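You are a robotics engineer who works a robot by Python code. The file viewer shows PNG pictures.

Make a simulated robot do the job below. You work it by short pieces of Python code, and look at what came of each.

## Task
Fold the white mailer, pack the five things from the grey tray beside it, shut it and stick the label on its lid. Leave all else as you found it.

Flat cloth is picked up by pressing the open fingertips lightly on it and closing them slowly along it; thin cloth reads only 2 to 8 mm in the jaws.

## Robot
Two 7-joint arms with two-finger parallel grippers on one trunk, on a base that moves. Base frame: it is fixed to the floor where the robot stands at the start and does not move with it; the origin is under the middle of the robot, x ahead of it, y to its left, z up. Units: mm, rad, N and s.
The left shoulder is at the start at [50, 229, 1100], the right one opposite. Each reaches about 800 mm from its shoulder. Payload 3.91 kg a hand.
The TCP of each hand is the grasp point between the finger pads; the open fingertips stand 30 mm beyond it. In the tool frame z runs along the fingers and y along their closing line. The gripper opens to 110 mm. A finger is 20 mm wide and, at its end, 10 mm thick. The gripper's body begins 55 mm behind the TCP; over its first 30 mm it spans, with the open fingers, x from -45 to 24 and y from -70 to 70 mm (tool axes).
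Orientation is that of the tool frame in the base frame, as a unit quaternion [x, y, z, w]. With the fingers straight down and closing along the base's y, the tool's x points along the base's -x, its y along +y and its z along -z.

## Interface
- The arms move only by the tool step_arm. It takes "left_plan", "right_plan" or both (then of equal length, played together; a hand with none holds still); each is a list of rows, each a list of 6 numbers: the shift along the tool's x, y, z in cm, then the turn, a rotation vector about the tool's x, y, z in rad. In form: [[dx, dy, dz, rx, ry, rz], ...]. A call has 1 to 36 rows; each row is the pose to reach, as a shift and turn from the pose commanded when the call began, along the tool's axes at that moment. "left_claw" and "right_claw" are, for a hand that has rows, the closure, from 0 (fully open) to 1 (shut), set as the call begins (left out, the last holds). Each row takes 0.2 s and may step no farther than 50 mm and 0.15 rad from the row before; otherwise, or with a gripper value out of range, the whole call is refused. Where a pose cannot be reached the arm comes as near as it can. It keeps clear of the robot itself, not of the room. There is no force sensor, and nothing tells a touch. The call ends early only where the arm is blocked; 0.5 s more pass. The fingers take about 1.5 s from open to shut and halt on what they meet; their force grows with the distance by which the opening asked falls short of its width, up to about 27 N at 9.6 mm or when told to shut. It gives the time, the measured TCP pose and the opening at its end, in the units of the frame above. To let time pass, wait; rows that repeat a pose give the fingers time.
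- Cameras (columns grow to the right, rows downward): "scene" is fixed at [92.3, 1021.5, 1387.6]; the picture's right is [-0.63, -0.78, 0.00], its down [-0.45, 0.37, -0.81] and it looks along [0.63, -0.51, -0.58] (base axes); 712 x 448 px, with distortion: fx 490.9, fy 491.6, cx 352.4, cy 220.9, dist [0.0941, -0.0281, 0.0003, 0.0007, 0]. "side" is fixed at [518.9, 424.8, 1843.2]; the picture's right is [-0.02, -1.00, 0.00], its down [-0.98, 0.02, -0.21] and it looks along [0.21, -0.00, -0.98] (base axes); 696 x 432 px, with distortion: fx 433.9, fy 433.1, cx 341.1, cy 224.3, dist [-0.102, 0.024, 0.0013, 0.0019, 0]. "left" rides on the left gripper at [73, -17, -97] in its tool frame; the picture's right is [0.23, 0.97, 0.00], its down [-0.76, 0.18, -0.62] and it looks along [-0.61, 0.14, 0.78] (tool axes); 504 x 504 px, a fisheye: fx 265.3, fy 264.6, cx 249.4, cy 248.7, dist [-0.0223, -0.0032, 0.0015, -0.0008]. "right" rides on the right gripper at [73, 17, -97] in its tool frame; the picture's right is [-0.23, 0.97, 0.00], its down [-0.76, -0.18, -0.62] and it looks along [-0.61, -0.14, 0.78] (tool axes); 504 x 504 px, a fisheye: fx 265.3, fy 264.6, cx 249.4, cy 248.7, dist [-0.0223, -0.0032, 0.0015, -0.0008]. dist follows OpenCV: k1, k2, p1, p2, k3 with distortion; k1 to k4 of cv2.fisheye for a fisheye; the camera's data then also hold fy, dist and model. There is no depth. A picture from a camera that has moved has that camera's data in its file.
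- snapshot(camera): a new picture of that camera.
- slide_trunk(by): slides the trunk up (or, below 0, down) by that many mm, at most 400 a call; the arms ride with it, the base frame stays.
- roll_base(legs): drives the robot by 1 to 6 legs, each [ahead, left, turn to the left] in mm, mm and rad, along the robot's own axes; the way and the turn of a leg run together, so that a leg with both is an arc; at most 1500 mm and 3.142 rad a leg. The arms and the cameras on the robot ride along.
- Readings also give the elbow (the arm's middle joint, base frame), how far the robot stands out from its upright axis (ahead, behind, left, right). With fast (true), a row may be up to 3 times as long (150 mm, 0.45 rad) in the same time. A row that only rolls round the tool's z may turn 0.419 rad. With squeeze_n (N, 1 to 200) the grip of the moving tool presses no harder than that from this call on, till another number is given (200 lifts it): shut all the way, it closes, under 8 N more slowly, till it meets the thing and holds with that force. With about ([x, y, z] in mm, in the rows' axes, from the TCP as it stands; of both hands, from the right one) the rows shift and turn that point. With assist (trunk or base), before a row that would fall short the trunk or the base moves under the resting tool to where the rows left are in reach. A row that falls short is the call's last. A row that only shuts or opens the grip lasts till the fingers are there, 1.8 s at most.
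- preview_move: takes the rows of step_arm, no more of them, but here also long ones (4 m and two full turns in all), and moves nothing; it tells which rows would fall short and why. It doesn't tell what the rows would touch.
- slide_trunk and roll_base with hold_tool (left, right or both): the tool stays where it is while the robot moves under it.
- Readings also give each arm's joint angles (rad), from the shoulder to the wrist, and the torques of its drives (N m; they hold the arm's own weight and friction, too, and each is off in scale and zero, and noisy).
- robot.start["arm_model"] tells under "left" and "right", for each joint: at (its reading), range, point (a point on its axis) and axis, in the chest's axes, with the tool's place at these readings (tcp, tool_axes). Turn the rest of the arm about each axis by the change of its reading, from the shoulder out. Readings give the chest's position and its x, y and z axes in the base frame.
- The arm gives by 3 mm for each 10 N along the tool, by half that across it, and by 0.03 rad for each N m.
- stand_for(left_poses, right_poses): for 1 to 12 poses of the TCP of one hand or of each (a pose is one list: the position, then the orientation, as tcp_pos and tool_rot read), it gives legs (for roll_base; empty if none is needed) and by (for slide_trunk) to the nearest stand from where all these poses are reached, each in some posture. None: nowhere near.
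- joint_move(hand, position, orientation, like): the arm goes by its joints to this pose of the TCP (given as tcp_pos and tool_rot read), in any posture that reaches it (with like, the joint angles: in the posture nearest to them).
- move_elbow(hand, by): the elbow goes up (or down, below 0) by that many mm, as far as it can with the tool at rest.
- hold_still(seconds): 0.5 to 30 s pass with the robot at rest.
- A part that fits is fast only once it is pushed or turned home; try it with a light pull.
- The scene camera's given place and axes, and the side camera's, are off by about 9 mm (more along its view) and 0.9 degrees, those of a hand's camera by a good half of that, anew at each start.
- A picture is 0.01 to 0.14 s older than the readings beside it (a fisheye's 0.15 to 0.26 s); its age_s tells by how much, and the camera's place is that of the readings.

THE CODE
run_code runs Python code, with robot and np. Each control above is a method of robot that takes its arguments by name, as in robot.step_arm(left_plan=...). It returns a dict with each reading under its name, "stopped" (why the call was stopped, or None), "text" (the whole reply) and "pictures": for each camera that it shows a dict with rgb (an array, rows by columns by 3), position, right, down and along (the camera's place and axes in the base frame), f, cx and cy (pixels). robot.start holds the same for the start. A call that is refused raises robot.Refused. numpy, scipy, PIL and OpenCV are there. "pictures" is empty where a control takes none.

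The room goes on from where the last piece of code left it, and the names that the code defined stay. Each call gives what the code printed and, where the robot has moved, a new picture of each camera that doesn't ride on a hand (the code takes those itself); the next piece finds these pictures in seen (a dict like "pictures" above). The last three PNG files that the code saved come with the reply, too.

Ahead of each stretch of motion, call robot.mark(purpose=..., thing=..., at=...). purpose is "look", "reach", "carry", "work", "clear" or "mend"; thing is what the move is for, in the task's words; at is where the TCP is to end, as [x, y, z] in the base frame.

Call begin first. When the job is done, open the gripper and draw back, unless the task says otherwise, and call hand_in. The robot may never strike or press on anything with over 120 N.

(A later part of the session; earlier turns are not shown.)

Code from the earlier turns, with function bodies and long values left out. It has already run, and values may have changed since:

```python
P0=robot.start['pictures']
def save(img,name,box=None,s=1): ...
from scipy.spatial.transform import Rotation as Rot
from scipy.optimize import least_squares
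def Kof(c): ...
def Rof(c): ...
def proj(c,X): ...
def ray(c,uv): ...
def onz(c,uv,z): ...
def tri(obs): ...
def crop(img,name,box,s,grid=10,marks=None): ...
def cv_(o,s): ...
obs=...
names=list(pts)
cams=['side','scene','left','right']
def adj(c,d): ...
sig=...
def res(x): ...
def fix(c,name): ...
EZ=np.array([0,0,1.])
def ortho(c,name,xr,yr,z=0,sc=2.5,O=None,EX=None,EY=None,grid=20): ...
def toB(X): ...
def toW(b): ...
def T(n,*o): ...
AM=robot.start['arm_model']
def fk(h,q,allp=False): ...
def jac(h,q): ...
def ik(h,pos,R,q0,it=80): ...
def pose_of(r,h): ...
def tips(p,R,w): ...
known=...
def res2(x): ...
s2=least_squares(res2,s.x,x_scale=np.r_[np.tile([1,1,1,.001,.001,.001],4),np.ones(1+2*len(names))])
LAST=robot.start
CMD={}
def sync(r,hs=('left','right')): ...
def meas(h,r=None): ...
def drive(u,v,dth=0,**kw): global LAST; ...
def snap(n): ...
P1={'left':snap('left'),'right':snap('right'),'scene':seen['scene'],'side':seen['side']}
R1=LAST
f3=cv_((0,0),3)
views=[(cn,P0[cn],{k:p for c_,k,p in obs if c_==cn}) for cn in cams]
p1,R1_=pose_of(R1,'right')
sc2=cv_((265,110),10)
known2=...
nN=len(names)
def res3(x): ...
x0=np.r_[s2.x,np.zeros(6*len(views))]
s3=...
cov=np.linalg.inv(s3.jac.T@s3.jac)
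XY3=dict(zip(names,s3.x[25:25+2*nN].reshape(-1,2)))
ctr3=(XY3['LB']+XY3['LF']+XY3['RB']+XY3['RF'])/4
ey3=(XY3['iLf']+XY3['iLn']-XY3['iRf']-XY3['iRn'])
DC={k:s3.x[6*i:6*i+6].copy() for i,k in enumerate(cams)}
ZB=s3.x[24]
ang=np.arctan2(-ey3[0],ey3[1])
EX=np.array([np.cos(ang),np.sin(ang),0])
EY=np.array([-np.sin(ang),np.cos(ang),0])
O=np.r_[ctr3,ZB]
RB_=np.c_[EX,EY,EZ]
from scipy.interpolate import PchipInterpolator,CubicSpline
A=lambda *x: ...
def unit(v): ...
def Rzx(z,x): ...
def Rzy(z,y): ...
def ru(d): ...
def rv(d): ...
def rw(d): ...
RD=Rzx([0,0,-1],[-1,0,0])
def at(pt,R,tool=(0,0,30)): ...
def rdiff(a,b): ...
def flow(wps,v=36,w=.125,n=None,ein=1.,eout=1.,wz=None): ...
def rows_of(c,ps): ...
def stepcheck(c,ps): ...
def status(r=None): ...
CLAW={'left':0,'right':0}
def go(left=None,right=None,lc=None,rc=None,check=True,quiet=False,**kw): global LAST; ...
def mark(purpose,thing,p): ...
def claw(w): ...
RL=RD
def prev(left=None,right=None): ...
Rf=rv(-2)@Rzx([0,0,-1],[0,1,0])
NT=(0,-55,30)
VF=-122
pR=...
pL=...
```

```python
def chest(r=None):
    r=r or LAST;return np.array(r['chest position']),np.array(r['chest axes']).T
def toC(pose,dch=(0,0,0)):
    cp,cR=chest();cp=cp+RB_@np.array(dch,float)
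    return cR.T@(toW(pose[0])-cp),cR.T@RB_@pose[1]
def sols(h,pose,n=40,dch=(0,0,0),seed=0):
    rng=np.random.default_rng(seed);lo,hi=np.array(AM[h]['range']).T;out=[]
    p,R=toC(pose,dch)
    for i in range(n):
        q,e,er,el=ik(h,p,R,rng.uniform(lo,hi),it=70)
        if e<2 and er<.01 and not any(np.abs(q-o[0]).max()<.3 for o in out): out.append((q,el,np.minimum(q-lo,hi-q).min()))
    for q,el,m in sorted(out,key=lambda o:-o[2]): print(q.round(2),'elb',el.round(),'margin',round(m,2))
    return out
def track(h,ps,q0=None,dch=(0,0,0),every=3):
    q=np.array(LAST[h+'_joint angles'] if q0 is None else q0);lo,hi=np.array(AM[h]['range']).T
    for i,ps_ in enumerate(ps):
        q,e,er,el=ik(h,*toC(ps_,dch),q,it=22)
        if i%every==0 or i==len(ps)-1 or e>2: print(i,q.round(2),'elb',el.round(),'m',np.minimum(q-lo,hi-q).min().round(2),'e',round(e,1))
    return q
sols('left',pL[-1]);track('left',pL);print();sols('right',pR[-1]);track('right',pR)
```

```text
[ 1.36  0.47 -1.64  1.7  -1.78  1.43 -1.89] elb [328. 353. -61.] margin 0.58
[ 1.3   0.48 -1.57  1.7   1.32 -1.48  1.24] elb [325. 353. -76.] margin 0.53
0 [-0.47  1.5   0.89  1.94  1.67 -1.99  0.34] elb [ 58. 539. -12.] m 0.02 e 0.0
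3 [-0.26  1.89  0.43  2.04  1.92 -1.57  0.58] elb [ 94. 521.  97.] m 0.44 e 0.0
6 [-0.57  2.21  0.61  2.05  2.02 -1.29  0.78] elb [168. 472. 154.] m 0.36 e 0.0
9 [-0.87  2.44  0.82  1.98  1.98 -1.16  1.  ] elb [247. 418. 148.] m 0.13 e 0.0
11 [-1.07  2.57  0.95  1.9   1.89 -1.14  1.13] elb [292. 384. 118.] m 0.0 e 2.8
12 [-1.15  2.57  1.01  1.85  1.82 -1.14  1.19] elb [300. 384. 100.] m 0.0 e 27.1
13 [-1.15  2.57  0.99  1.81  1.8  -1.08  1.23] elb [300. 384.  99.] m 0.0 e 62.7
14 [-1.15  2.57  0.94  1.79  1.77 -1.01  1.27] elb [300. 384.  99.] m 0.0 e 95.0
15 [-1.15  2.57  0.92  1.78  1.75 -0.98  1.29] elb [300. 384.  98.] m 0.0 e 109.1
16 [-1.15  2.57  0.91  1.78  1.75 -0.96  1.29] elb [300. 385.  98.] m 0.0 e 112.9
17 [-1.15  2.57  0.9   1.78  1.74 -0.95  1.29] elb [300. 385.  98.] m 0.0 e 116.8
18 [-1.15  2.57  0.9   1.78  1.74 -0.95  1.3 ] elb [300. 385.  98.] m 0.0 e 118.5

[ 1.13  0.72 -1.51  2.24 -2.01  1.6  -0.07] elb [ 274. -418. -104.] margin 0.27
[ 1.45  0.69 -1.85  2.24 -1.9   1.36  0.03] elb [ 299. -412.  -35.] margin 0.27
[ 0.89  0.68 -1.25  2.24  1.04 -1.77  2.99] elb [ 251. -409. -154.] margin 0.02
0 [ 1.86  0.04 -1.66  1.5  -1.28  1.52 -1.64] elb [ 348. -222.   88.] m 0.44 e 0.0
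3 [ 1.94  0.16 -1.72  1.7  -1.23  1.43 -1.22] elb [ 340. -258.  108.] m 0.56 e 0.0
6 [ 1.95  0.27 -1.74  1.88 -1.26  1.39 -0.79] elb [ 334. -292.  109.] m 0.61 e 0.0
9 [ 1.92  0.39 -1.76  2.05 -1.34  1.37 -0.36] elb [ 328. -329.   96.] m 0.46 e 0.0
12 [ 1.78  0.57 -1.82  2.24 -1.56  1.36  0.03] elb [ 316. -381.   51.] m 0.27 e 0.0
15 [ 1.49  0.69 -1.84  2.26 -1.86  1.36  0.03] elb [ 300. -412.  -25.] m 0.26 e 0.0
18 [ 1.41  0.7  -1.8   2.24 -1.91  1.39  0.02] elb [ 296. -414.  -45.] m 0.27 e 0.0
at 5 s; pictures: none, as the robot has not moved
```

```python
tgt=at([-10,74,70],RL)
qL,e,er,el=ik('left',*toC(tgt),[1.5,0.45,-1.7,1.7,1.4,-1.4,1.24],it=30);print(qL,e,el)
q0=np.array(LAST['left_joint angles']);cp,cR=chest()
for t in np.linspace(0,1,9):
    p,R,ps=fk('left',q0+(qL-q0)*t,True);print(toB(cp+cR@p).round(),R[:,2].round(2),toB(cp+cR@ps[3]).round())
mark('reach','white mailer front wall',pR[-1][0]);go(right=pR)
HR=snap('right');save(HR['rgb'],'b.png',None,2.5)
```

```text
[ 1.567  0.489 -1.667  1.76   1.549 -1.475  1.276] 4.1698628908537813e-13 [333.132 356.896  -2.935]
[-130.  478.  244.] [-0.  0. -1.] [-395.  537.  305.]
[-123.  467.  194.] [ 0.   -0.15 -0.99] [-398.  532.  264.]
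[-102.  429.  148.] [-0.   -0.29 -0.96] [-380.  521.  224.]
[-71. 366. 116.] [-0.02 -0.4  -0.91] [-344.  504.  192.]
[-42. 287. 102.] [-0.07 -0.46 -0.88] [-294.  481.  176.]
[-24. 204. 102.] [-0.12 -0.45 -0.88] [-238.  453.  182.]
[-18. 133. 105.] [-0.14 -0.37 -0.92] [-185.  422.  209.]
[-18.  86. 104.] [-0.11 -0.21 -0.97] [-142.  388.  257.]
[-10.  74. 100.] [ 0. -0. -1.] [-116.  354.  319.]
right 19 rows; step [35.706  0.124] | every row is in reach
left tcp [-131.1  477.9  243.5] err [-0.5  0.4  0. ] rot err [0. 0. 0.] w 110.1 q [-0.54  1.47  0.97  1.92  1.64 -2.01  0.29] elb [-395.  536.  305.]
right tcp [-134.4 -121.    33.4] err [-0.9  1.   5. ] rot err [-0.002  0.009  0.003] w 109.5 q [ 1.66  0.63 -2.04  2.24 -1.81  1.2   0.06] elb [-142. -399.  336.]
t 9.2 stopped None chest [-451.   -1.  323.]
at 9 s; pictures: scene, side, b.png
```

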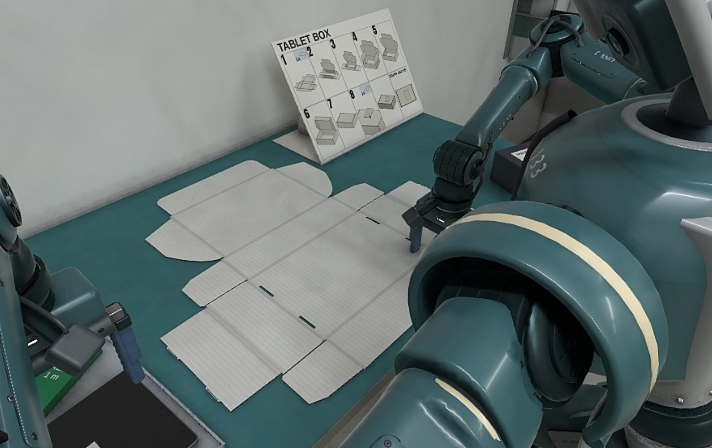

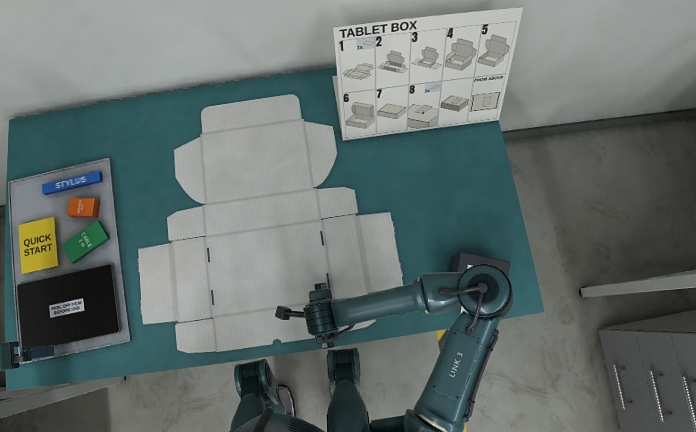

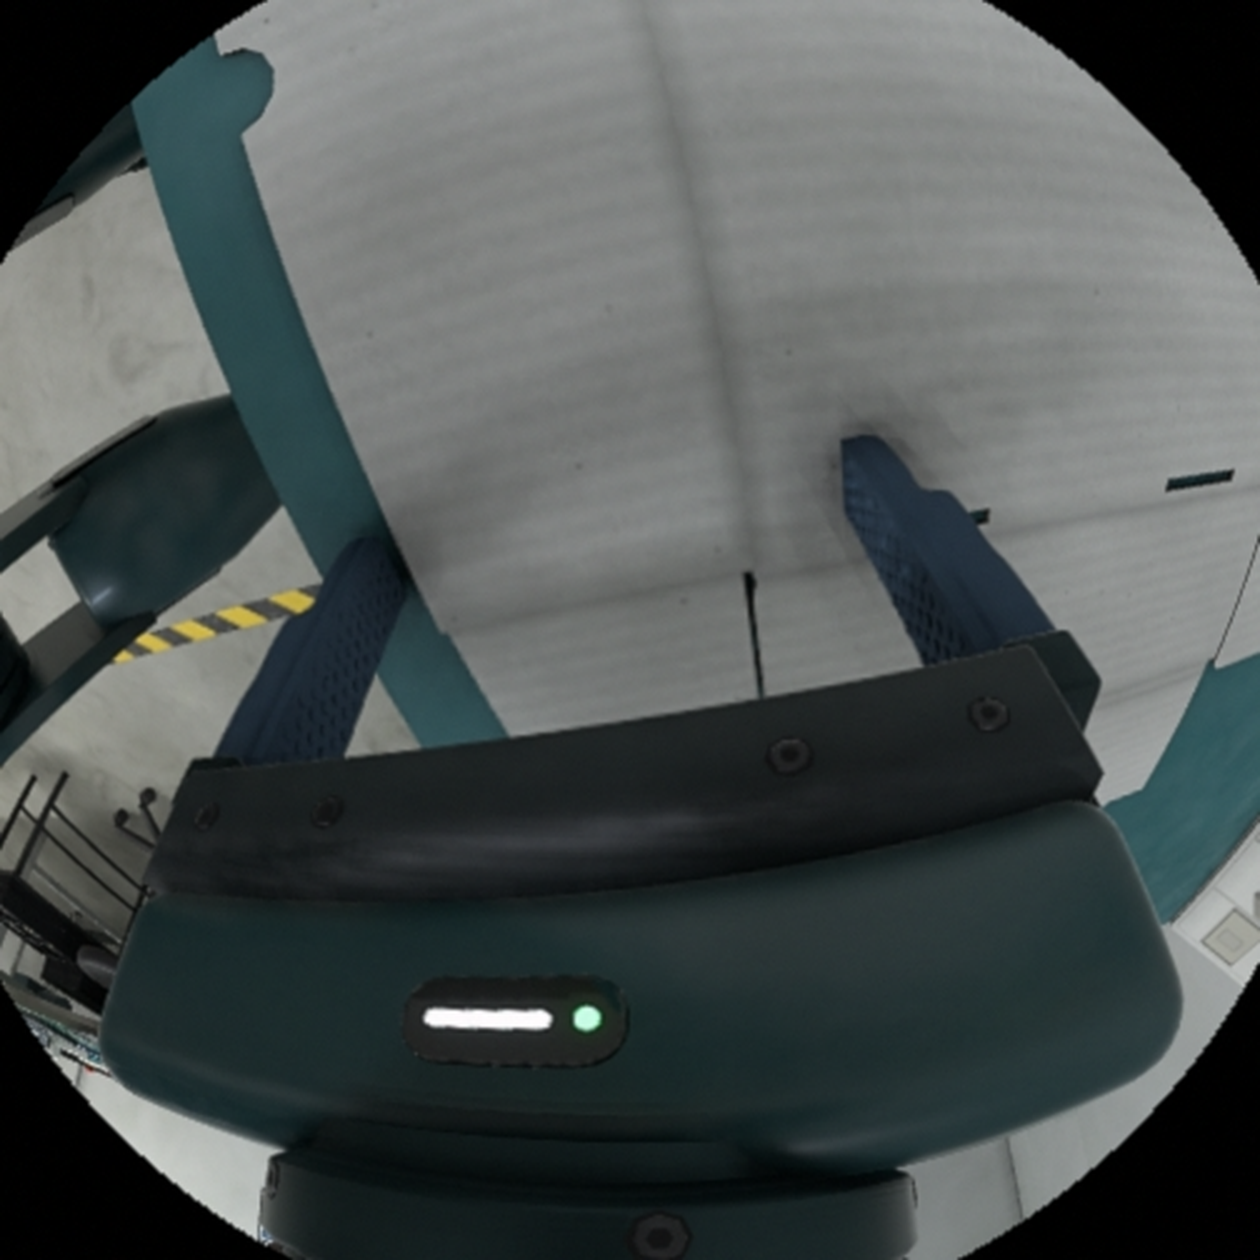

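```python
c=fix(HR,'right');p,R=pose_of(LAST,'right')
mk=[toW([-181.5,v,0]) for v in range(-146,1,10)]+[toW([-99,v,0]) for v in range(-146,1,10)]+[toW([*toB([*XY3[k],ZB])[:2],0]) for k in('RF','sRBn','sRBf','sRFf','fwR')]
crop(HR['rgb'],'a.png',(110,170,230,300),10,marks=list(proj(c,mk))+list(proj(c,tips(p,R,109.5))))
crop(HR['rgb'],'b.png',(270,150,504,290),7,marks=list(proj(c,mk))+list(proj(c,tips(p,R,109.5))))
crop(HR['rgb'],'c.png',(40,0,300,140),6,marks=list(proj(c,mk)))
print(toB(tips(p,R,109.5)).round(1));print(LAST['text'])
```

```text
[[ -78.9 -130.9    4.8]
 [ -79.7 -130.8   34.8]
 [ -68.9 -130.8    5.1]
 [ -69.7 -130.8   35.1]
 [ -79.  -110.9    4.8]
 [ -79.7 -110.8   34.8]
 [ -69.  -110.8    5.1]
 [ -69.7 -110.8   35. ]
 [-188.4 -131.2    2.1]
 [-189.1 -131.2   32. ]
 [-198.4 -131.3    1.8]
 [-199.1 -131.2   31.8]
 [-188.4 -111.2    2. ]
 [-189.2 -111.2   32. ]
 [-198.4 -111.3    1.8]
 [-199.2 -111.2   31.8]]
time: 9.2
left_tcp_pos: [449.8, 1054.7, 1022.0]
left_tool_rot: [-0.06, 0.998, 0.0, 0.0]
left_width: 110.1
left_joint angles: [-0.538, 1.473, 0.974, 1.915, 1.639, -2.007, 0.288]
left_joint torques: [4.77, 9.94, 5.78, -0.25, 0.01, 0.06, -0.07]
left_elbow: [180.8, 1079.7, 1083.2]
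right_tcp_pos: [521.5, 460.1, 811.9]
right_tool_rot: [0.66, 0.751, 0.009, 0.009]
right_width: 109.5
right_joint angles: [1.656, 0.628, -2.042, 2.238, -1.81, 1.203, 0.065]
right_joint torques: [9.09, -0.86, 2.68, 1.54, -0.36, -0.34, 0.1]
right_elbow: [548.9, 183.4, 1114.4]
right joints allow a turn about the tool's z of: [2.967, -3.142]
trunk travel left (down, up): [-320.0, 183.0]
robot x, y, heading: [191.7, 538.0, 0.121]
stands out: [388.0, 295.0, 595.0, 465.0]
chest position: [192.0, 539.1, 1101.6]
chest axes: [[0.9926, 0.1214, 0.0006], [-0.1214, 0.9926, -0.0001], [-0.0006, 0.0, 1.0]]
at 9 s; pictures: a.png, b.png, c.png
```

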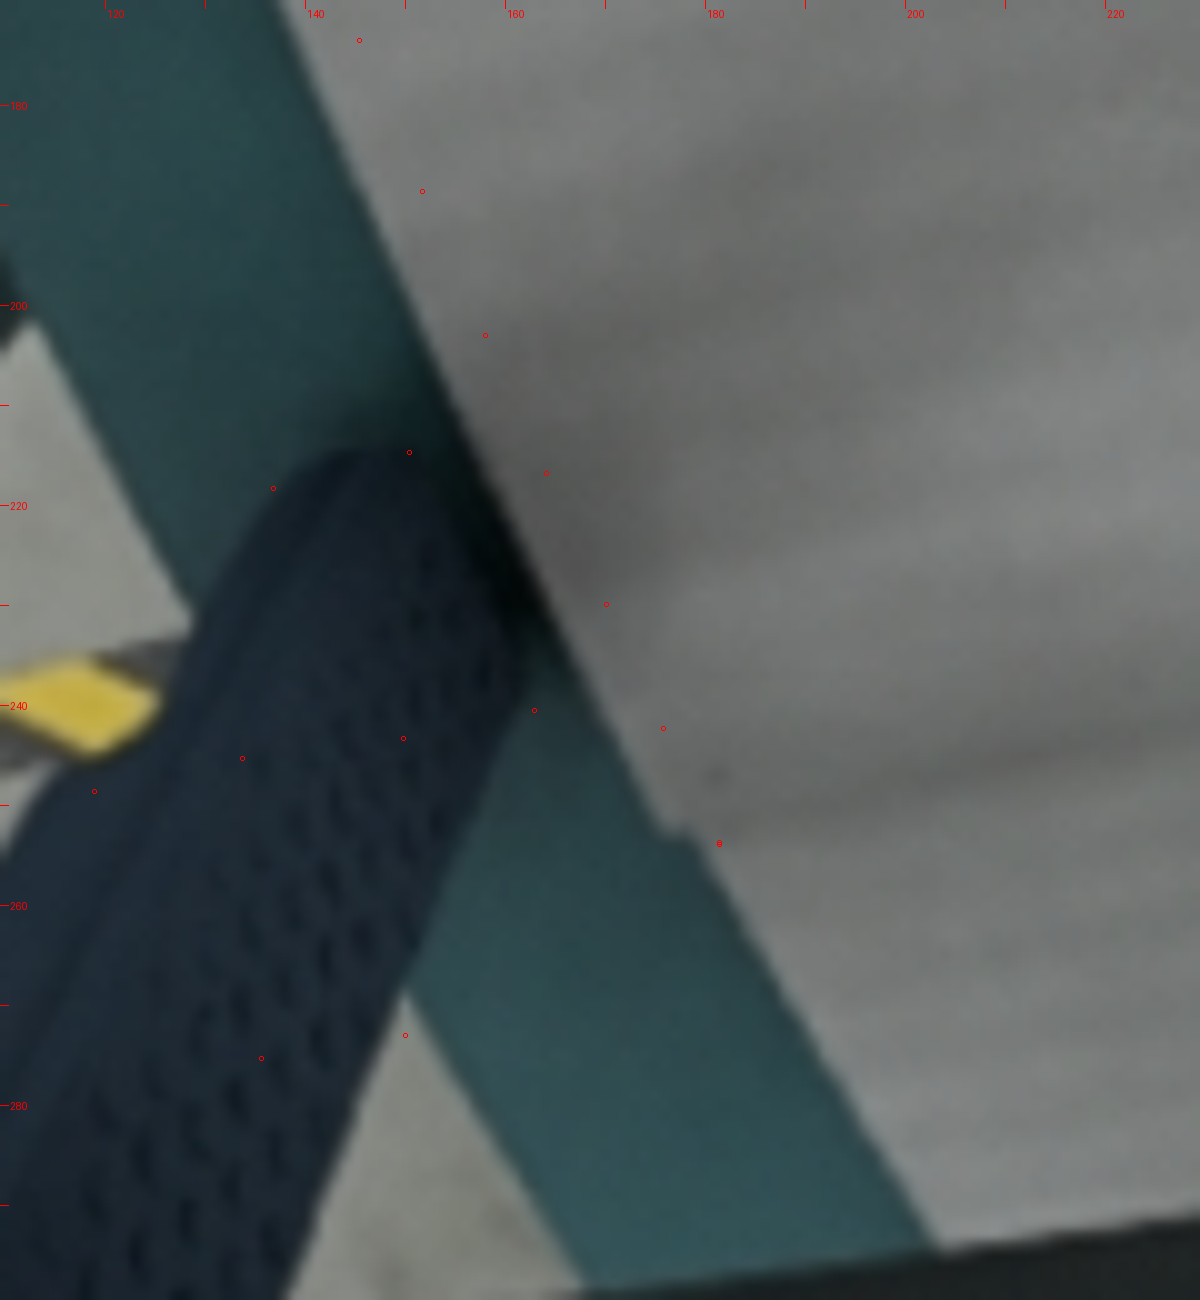

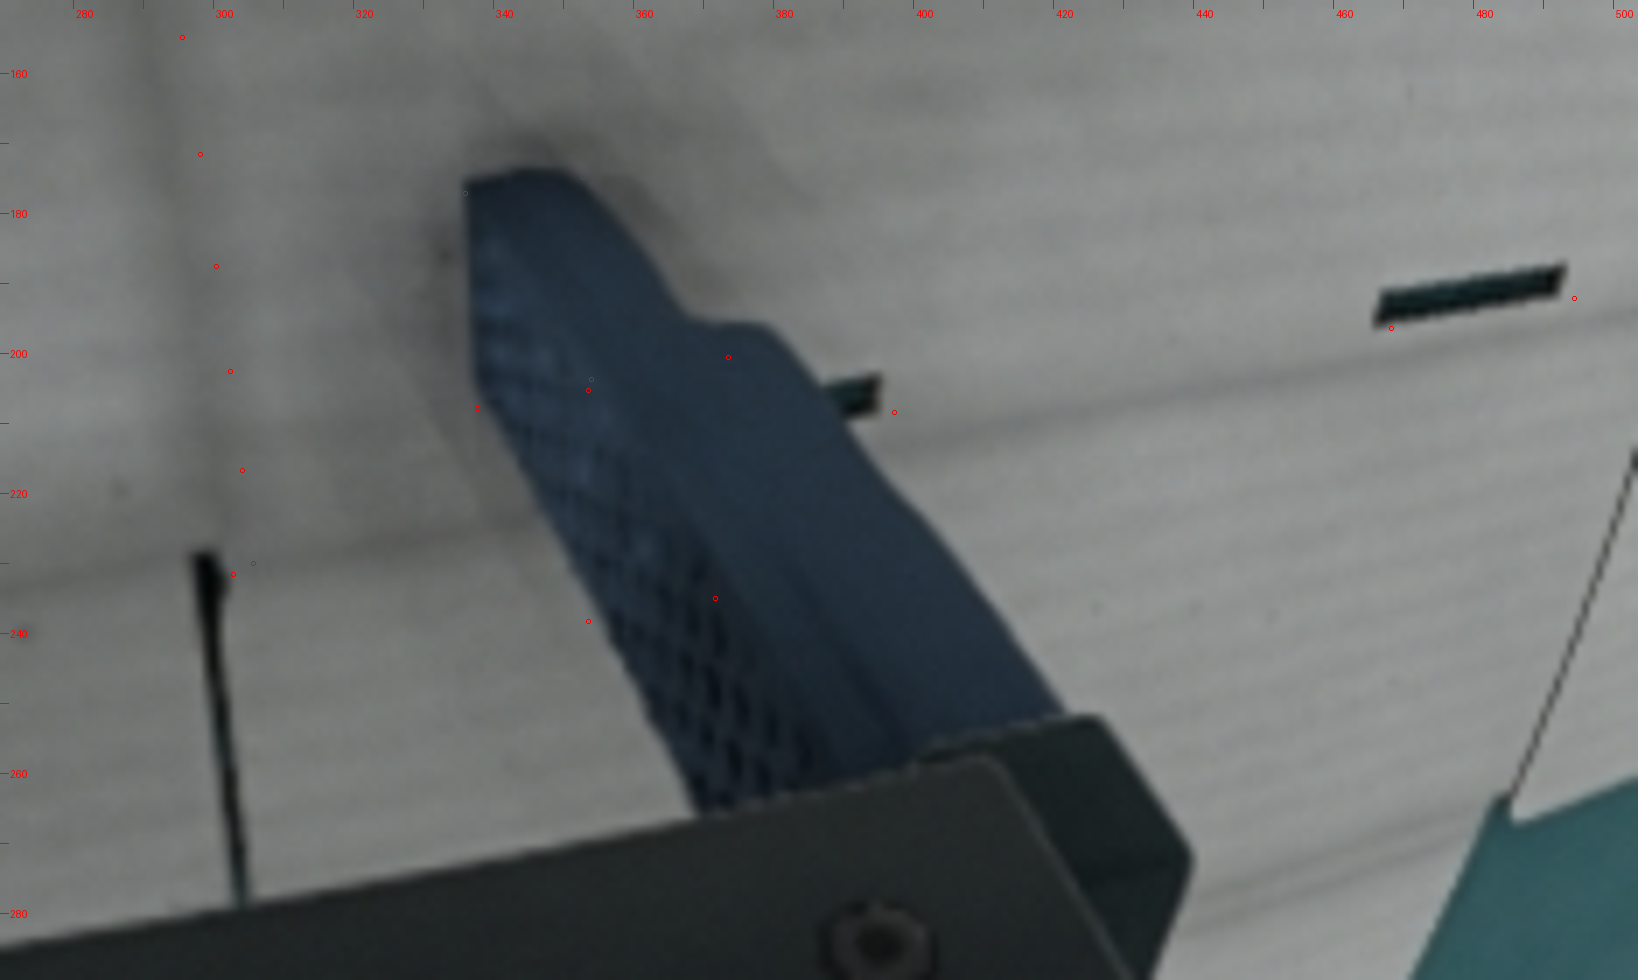

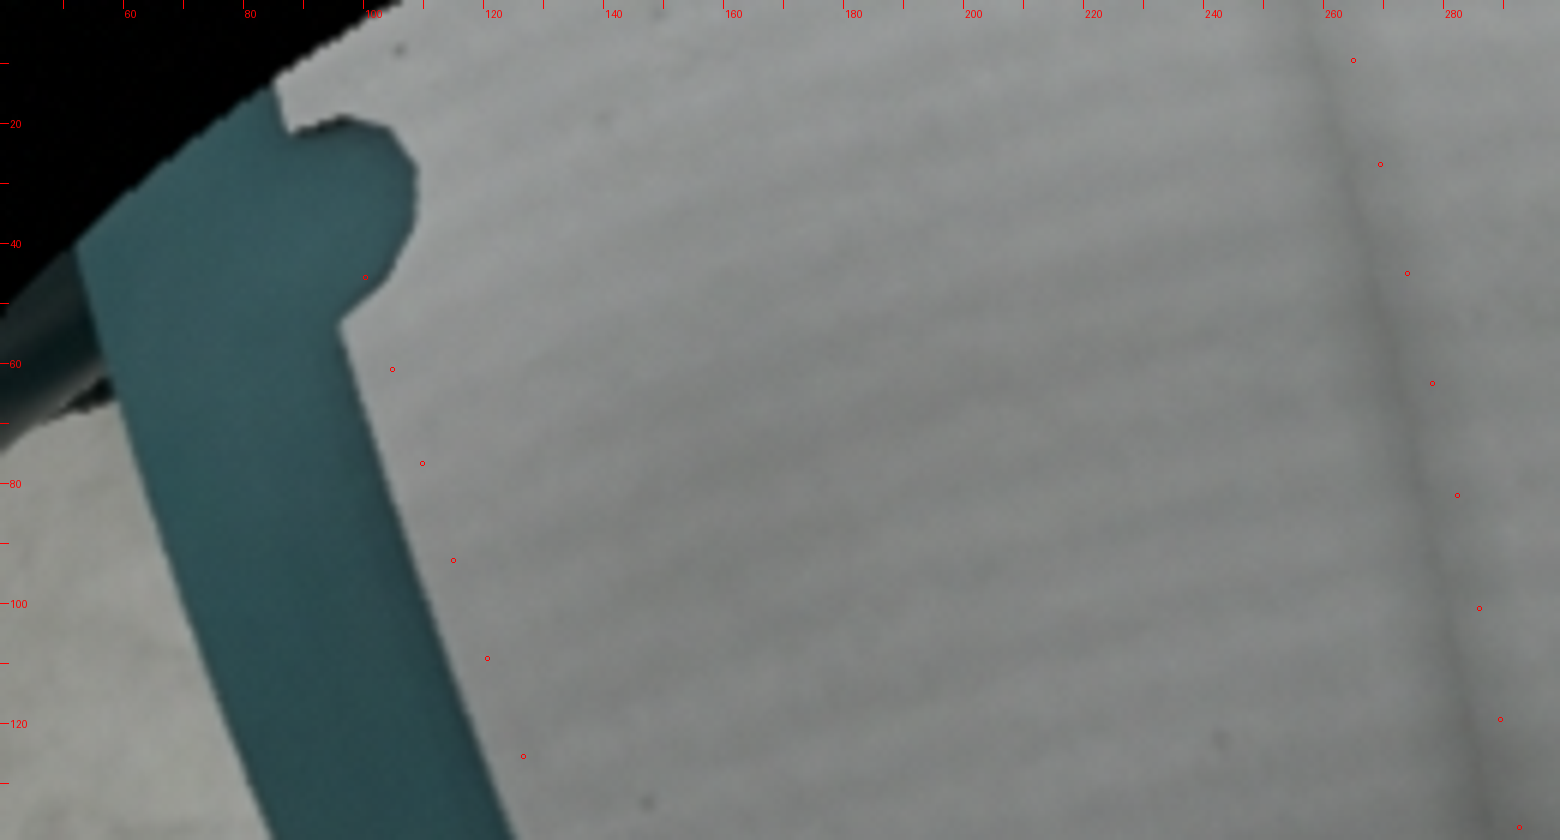

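```python
a=cv_((110,170),10);b=cv_((270,150),7)
views.append(('right',HR,dict(fwR=a(665,838),RF=b(205,556),sRFf=b(879,395),sRBn=b(1378,307),sRBf=b(1562,280))))
def bundle(x0):
    global s3,XY3,DC,ZB,ang,EX,EY,O,RB_
    x0=np.r_[x0,np.zeros(25+2*nN+6*len(views)-len(x0))]
    s3=least_squares(res3,x0,x_scale=np.r_[np.tile([1,1,1,.001,.001,.001],4),np.ones(1+2*nN),np.tile([1,1,1,.001,.001,.001],len(views))])
    print(s3.cost,len(s3.fun),'\n',s3.x[:24].reshape(4,6),s3.x[24],'\n',s3.x[25+2*nN:].reshape(-1,6)[2:])
    XY3=dict(zip(names,s3.x[25:25+2*nN].reshape(-1,2)))
    print(toB([*((XY3['LB']+XY3['LF']+XY3['RB']+XY3['RF'])/4),s3.x[24]]))
    for k in ['fwL','fwR','iLn','iRn','RF','LF']: print(k,toB([*XY3[k],ZB]).round(1)[:2],end='; ')
    print(s3.fun[-2*len(known2):].round(1))
bundle(s3.x)
print(HR['position'],pose_of(LAST,'right')[0]+pose_of(LAST,'right')[1]@[73,17,-97],HR['along'],pose_of(LAST,'right')[1]@[-.61,-.14,.78])
for cn,r_,c_ in[('right',robot.start,P0['right']),('right',R1,P1['right']),('right',LAST,HR),('left',robot.start,P0['left']),('left',R1,P1['left'])]:
    p,R=pose_of(r_,cn);print(cn,R.T@(c_['position']-p),R.T@c_['along'])
```

```text
53.04641613540665 292 
 [[-0.567  0.042 10.359 -0.01   0.005  0.   ]
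 [-4.019 -4.181 -1.351 -0.014  0.004  0.009]
 [ 1.301 -0.187 -0.551 -0.004  0.004  0.   ]
 [ 2.928  2.146 -1.857  0.001  0.006 -0.004]] 779.1378494027614 
 [[ 0.127  0.535 -0.381 -0.     0.    -0.   ]
 [ 0.03  -0.43  -0.125  0.     0.    -0.   ]
 [-0.11   0.929 -0.846 -0.001 -0.    -0.001]
 [-0.337 -0.289 -0.051  0.    -0.     0.   ]
 [ 1.476  0.696  0.511 -0.     0.001  0.001]]
[-0.985  1.014  0.656]
fwL [-182.2  146.9]; fwR [-182.6 -145.1]; iLn [-93.7 320.4]; iRn [ -93.9 -318.9]; RF [-101.7 -145.4]; LF [-102.   147.2]; [-1.2 -0.2 -0.5 -0.   0.8 -0.6  0.4  2.5 -0.5 -1.4 -0.2  0.  -0.9 -0.4 -0.9  0.6 -0.4 -1.1  0.7 -0.4  1.4 -0.2 -0.3 -2.   0.3 -1.4  1.1 -1.3]
[526.9 535.6 910.1] [526.514 534.52  909.181] [-0.042 -0.619 -0.784] [-0.041 -0.622 -0.782]
right [ 73.4  17.9 -99. ] [-0.607 -0.142  0.782]
right [ 73.866  17.93  -96.5  ] [-0.607 -0.142  0.782]
right [ 74.02   17.545 -97.907] [-0.607 -0.141  0.782]
left [ 73.4 -19.3 -97.7] [-0.606  0.142  0.783]
left [ 72.202 -17.375 -97.   ] [-0.607  0.143  0.782]
at 9 s; pictures: none, as the robot has not moved
```

```python
def quatW(R): return [float(x) for x in Rot.from_matrix(RB_@R).as_quat()]
def jmove(h,pose,like=None):
    global LAST
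    a=dict(hand=h,position=[float(x) for x in toW(pose[0])],orientation=quatW(pose[1]))
    if like is not None:a['like']=[float(x) for x in like]
    r=robot.joint_move(**a);LAST=r;CMD[h]=pose;status();return r
tgt=at([-10,75,55],RL)
mark('reach','white mailer base',at([-10,75,0],RL)[0])
jmove('left',tgt,qL)
pL=flow([CMD['left'],at([-10,75,12],RL)],n=2,eout=0)+flow([at([-10,75,12],RL),at([-10,75,-2],RL)],n=3,ein=0)
go(left=pL);print(LAST['left_joint torques'])
HL=snap('left');save(HL['rgb'],'a.png',None,2.5)
```

```text
left tcp [-9.  76.6 84.7] err [ 1.   1.6 -0.3] rot err [-0.004 -0.002  0.002] w 110.1 q [ 1.5   0.5  -1.63  1.76  1.49 -1.49  1.27] elb [-119.  358.  301.]
right tcp [-134.4 -121.    33.4] err [-0.9  1.   5. ] rot err [-0.002  0.009  0.003] w 109.7 q [ 1.66  0.63 -2.04  2.24 -1.81  1.2   0.06] elb [-142. -402.  337.]
t 14.1 stopped None chest [-451.   -2.  322.]
left 5 rows; step [30.  0.] | every row is in reach
left tcp [-10.4  74.   33.4] err [-0.4 -1.   5.4] rot err [-0.    -0.004  0.   ] w 110.1 q [ 1.42  0.47 -1.69  1.7   1.4  -1.4   1.26] elb [-121.  350.  281.]
right tcp [-134.4 -121.    33.4] err [-0.9  1.   5. ] rot err [-0.002  0.009  0.003] w 109.7 q [ 1.65  0.63 -2.05  2.23 -1.82  1.2   0.06] elb [-142. -402.  335.]
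t 15.2 stopped None chest [-453.   -3.  325.]
[7.45, -1.37, 2.86, -0.87, -0.36, 0.79, -0.15]
at 15 s; pictures: scene, side, a.png
```

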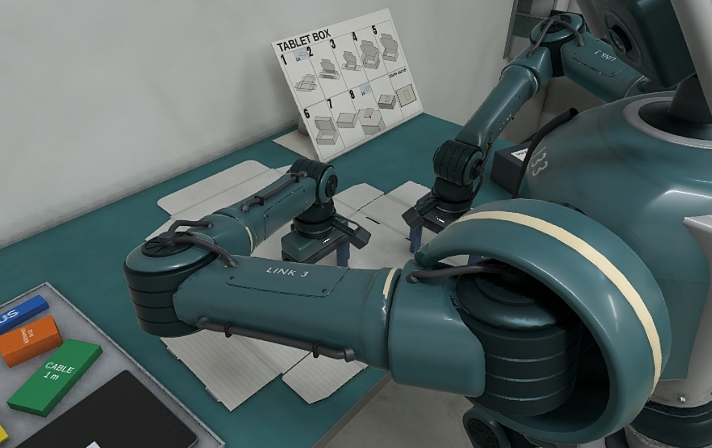

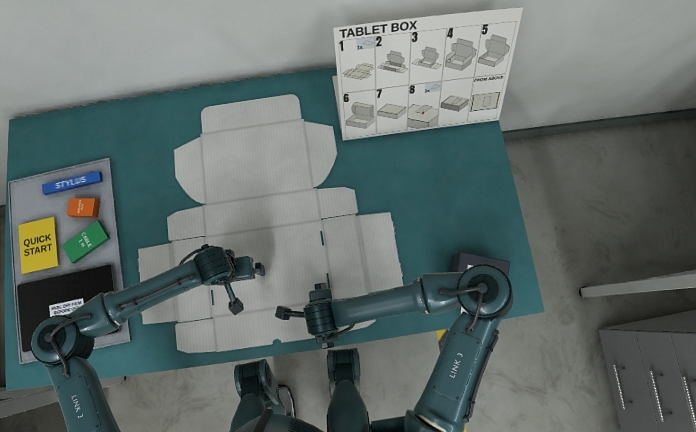

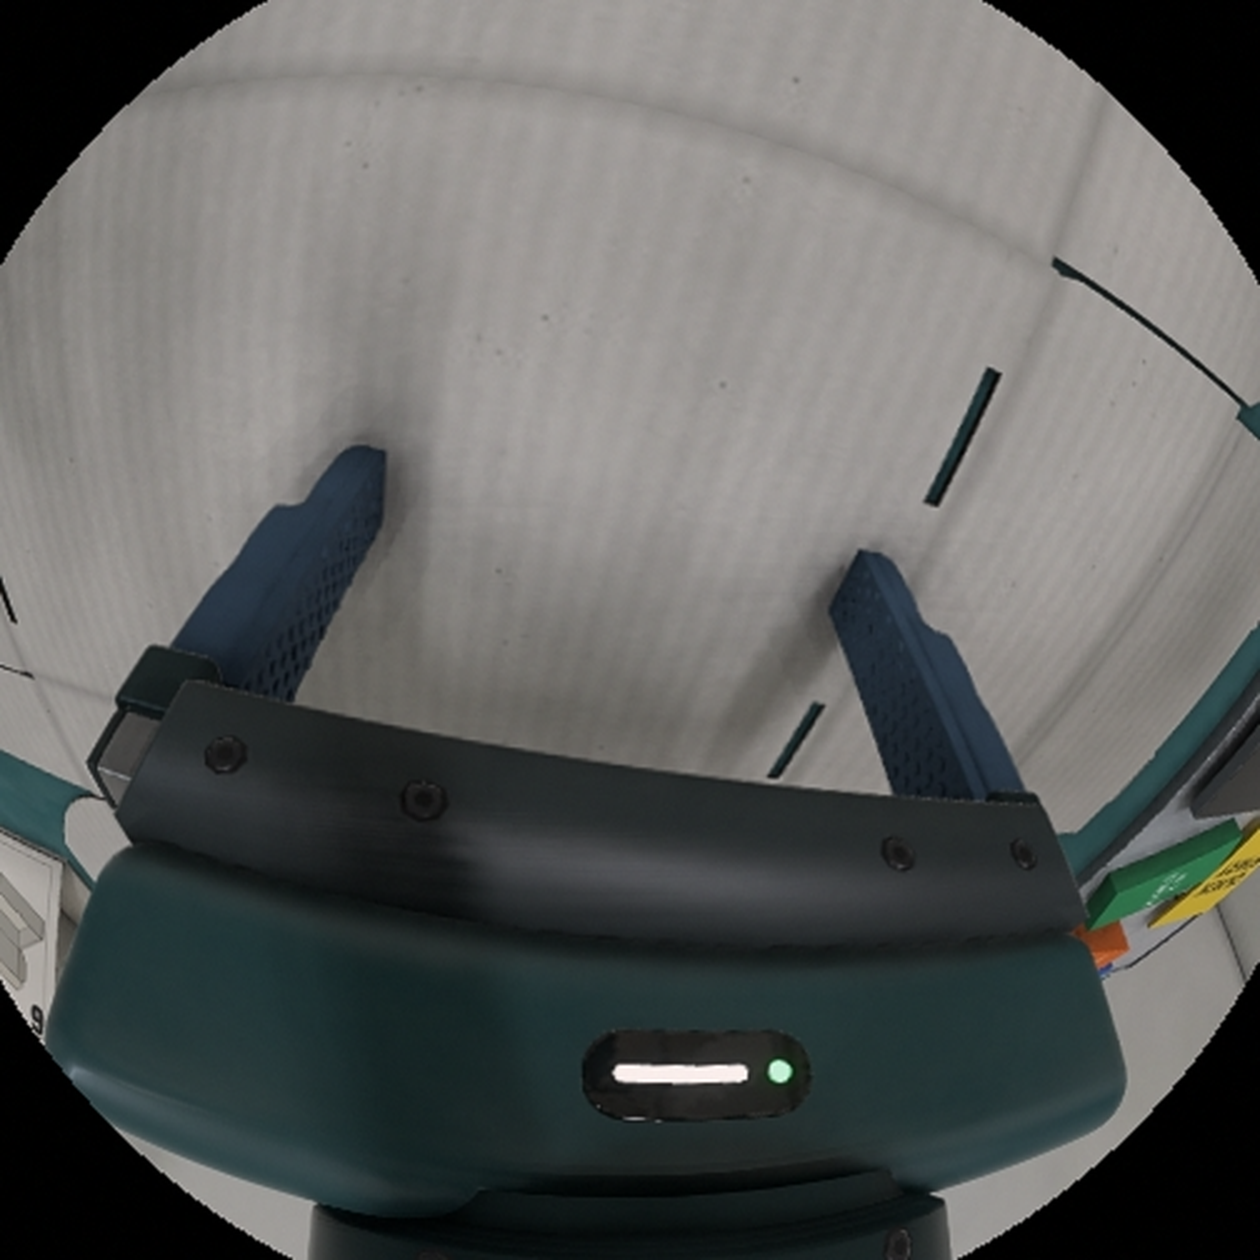

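```python
def arcF(th,r): t=np.radians(th);return at([-100-r*np.cos(t),VF,1.4+r*np.sin(t)],Rf,NT)
pR=[at([-184,VF,0],Rf,NT),at([-180.5,VF,.2],Rf,NT),at([-178.3,VF,.4],Rf,NT)]+[arcF(t,78.3) for t in(2,6,12,20,28,35)]
mark('work','white mailer front wall',pR[-1][0]);go(right=pR)
HR=snap('right');save(HR['rgb'],'b.png',None,2)
```

```text
right 9 rows; step [10.924  0.   ] | every row is in reach
left tcp [-9.5 74.  34.8] err [ 0.5 -1.   6.8] rot err [-0.    -0.002  0.004] w 110.0 q [ 1.42  0.47 -1.69  1.7   1.4  -1.4   1.26] elb [-118.  348.  279.]
right tcp [-110.4 -122.6   78.8] err [-0.2 -0.6  0.6] rot err [-0.004  0.003  0.003] w 110.1 q [ 1.74  0.65 -1.96  2.2  -1.66  1.26 -0.04] elb [-148. -407.  361.]
t 17.5 stopped None chest [-452.   -3.  324.]
at 17 s; pictures: scene, side, b.png
```

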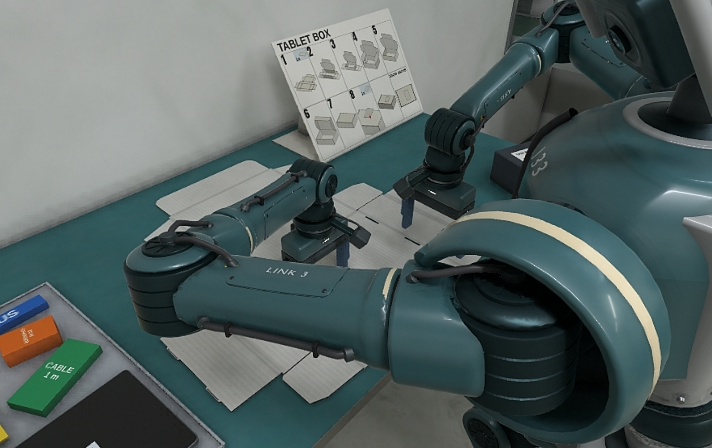

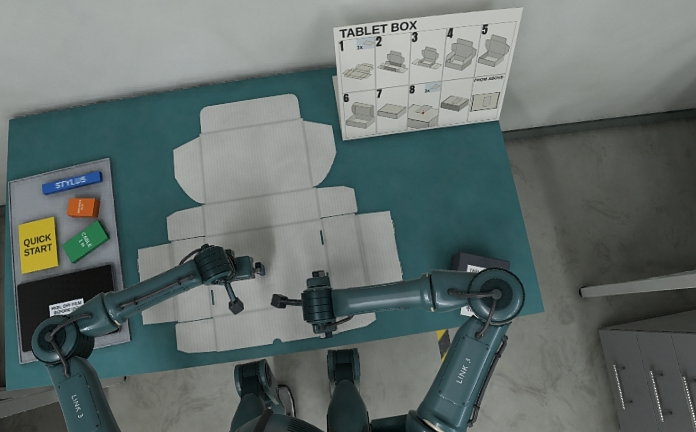

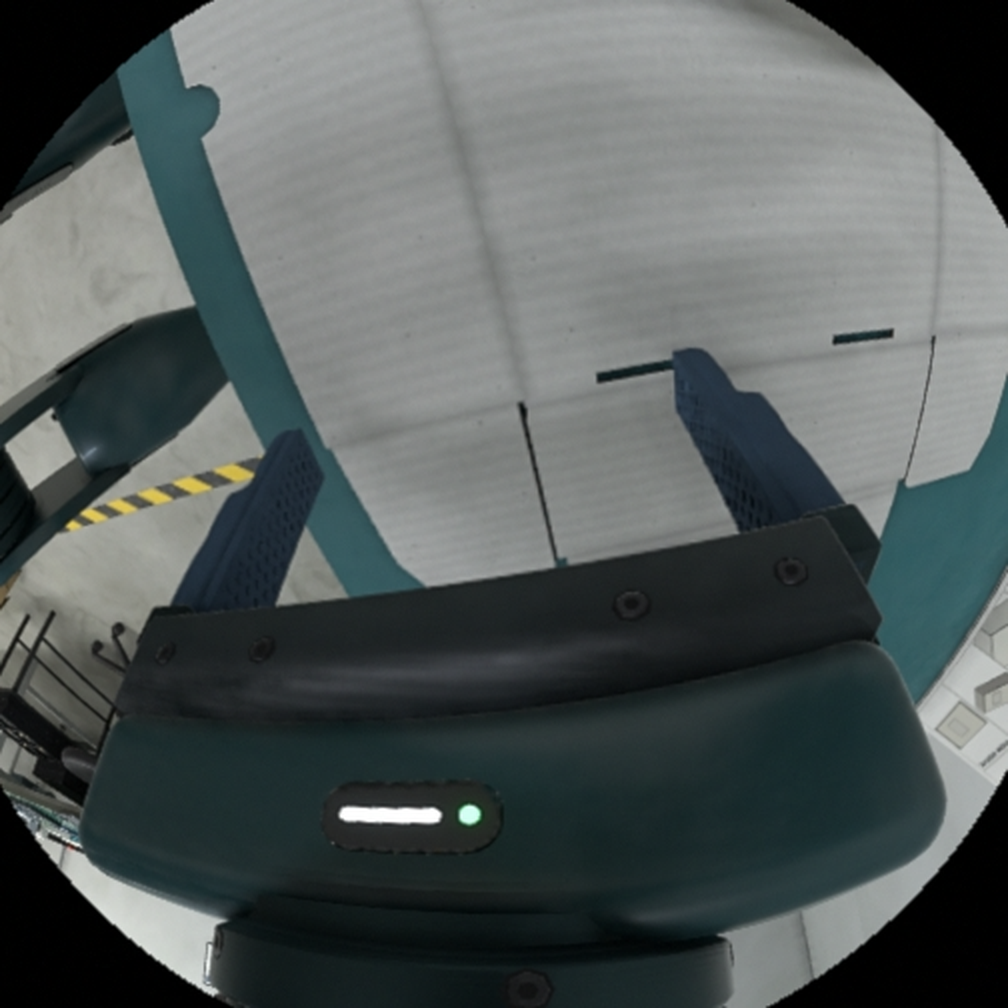

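```python
ortho(fix(seen['side'],'side'),'a.png',(-230,480),(-350,350),sc=2.2)
ortho(fix(HR,'right'),'b.png',(-220,120),(-250,100),sc=4,grid=10)
HL=snap('left');ortho(fix(HL,'left'),'c.png',(-220,120),(-100,250),sc=4,grid=10)
```

```text
at 17 s; pictures: a.png, b.png, c.png
```

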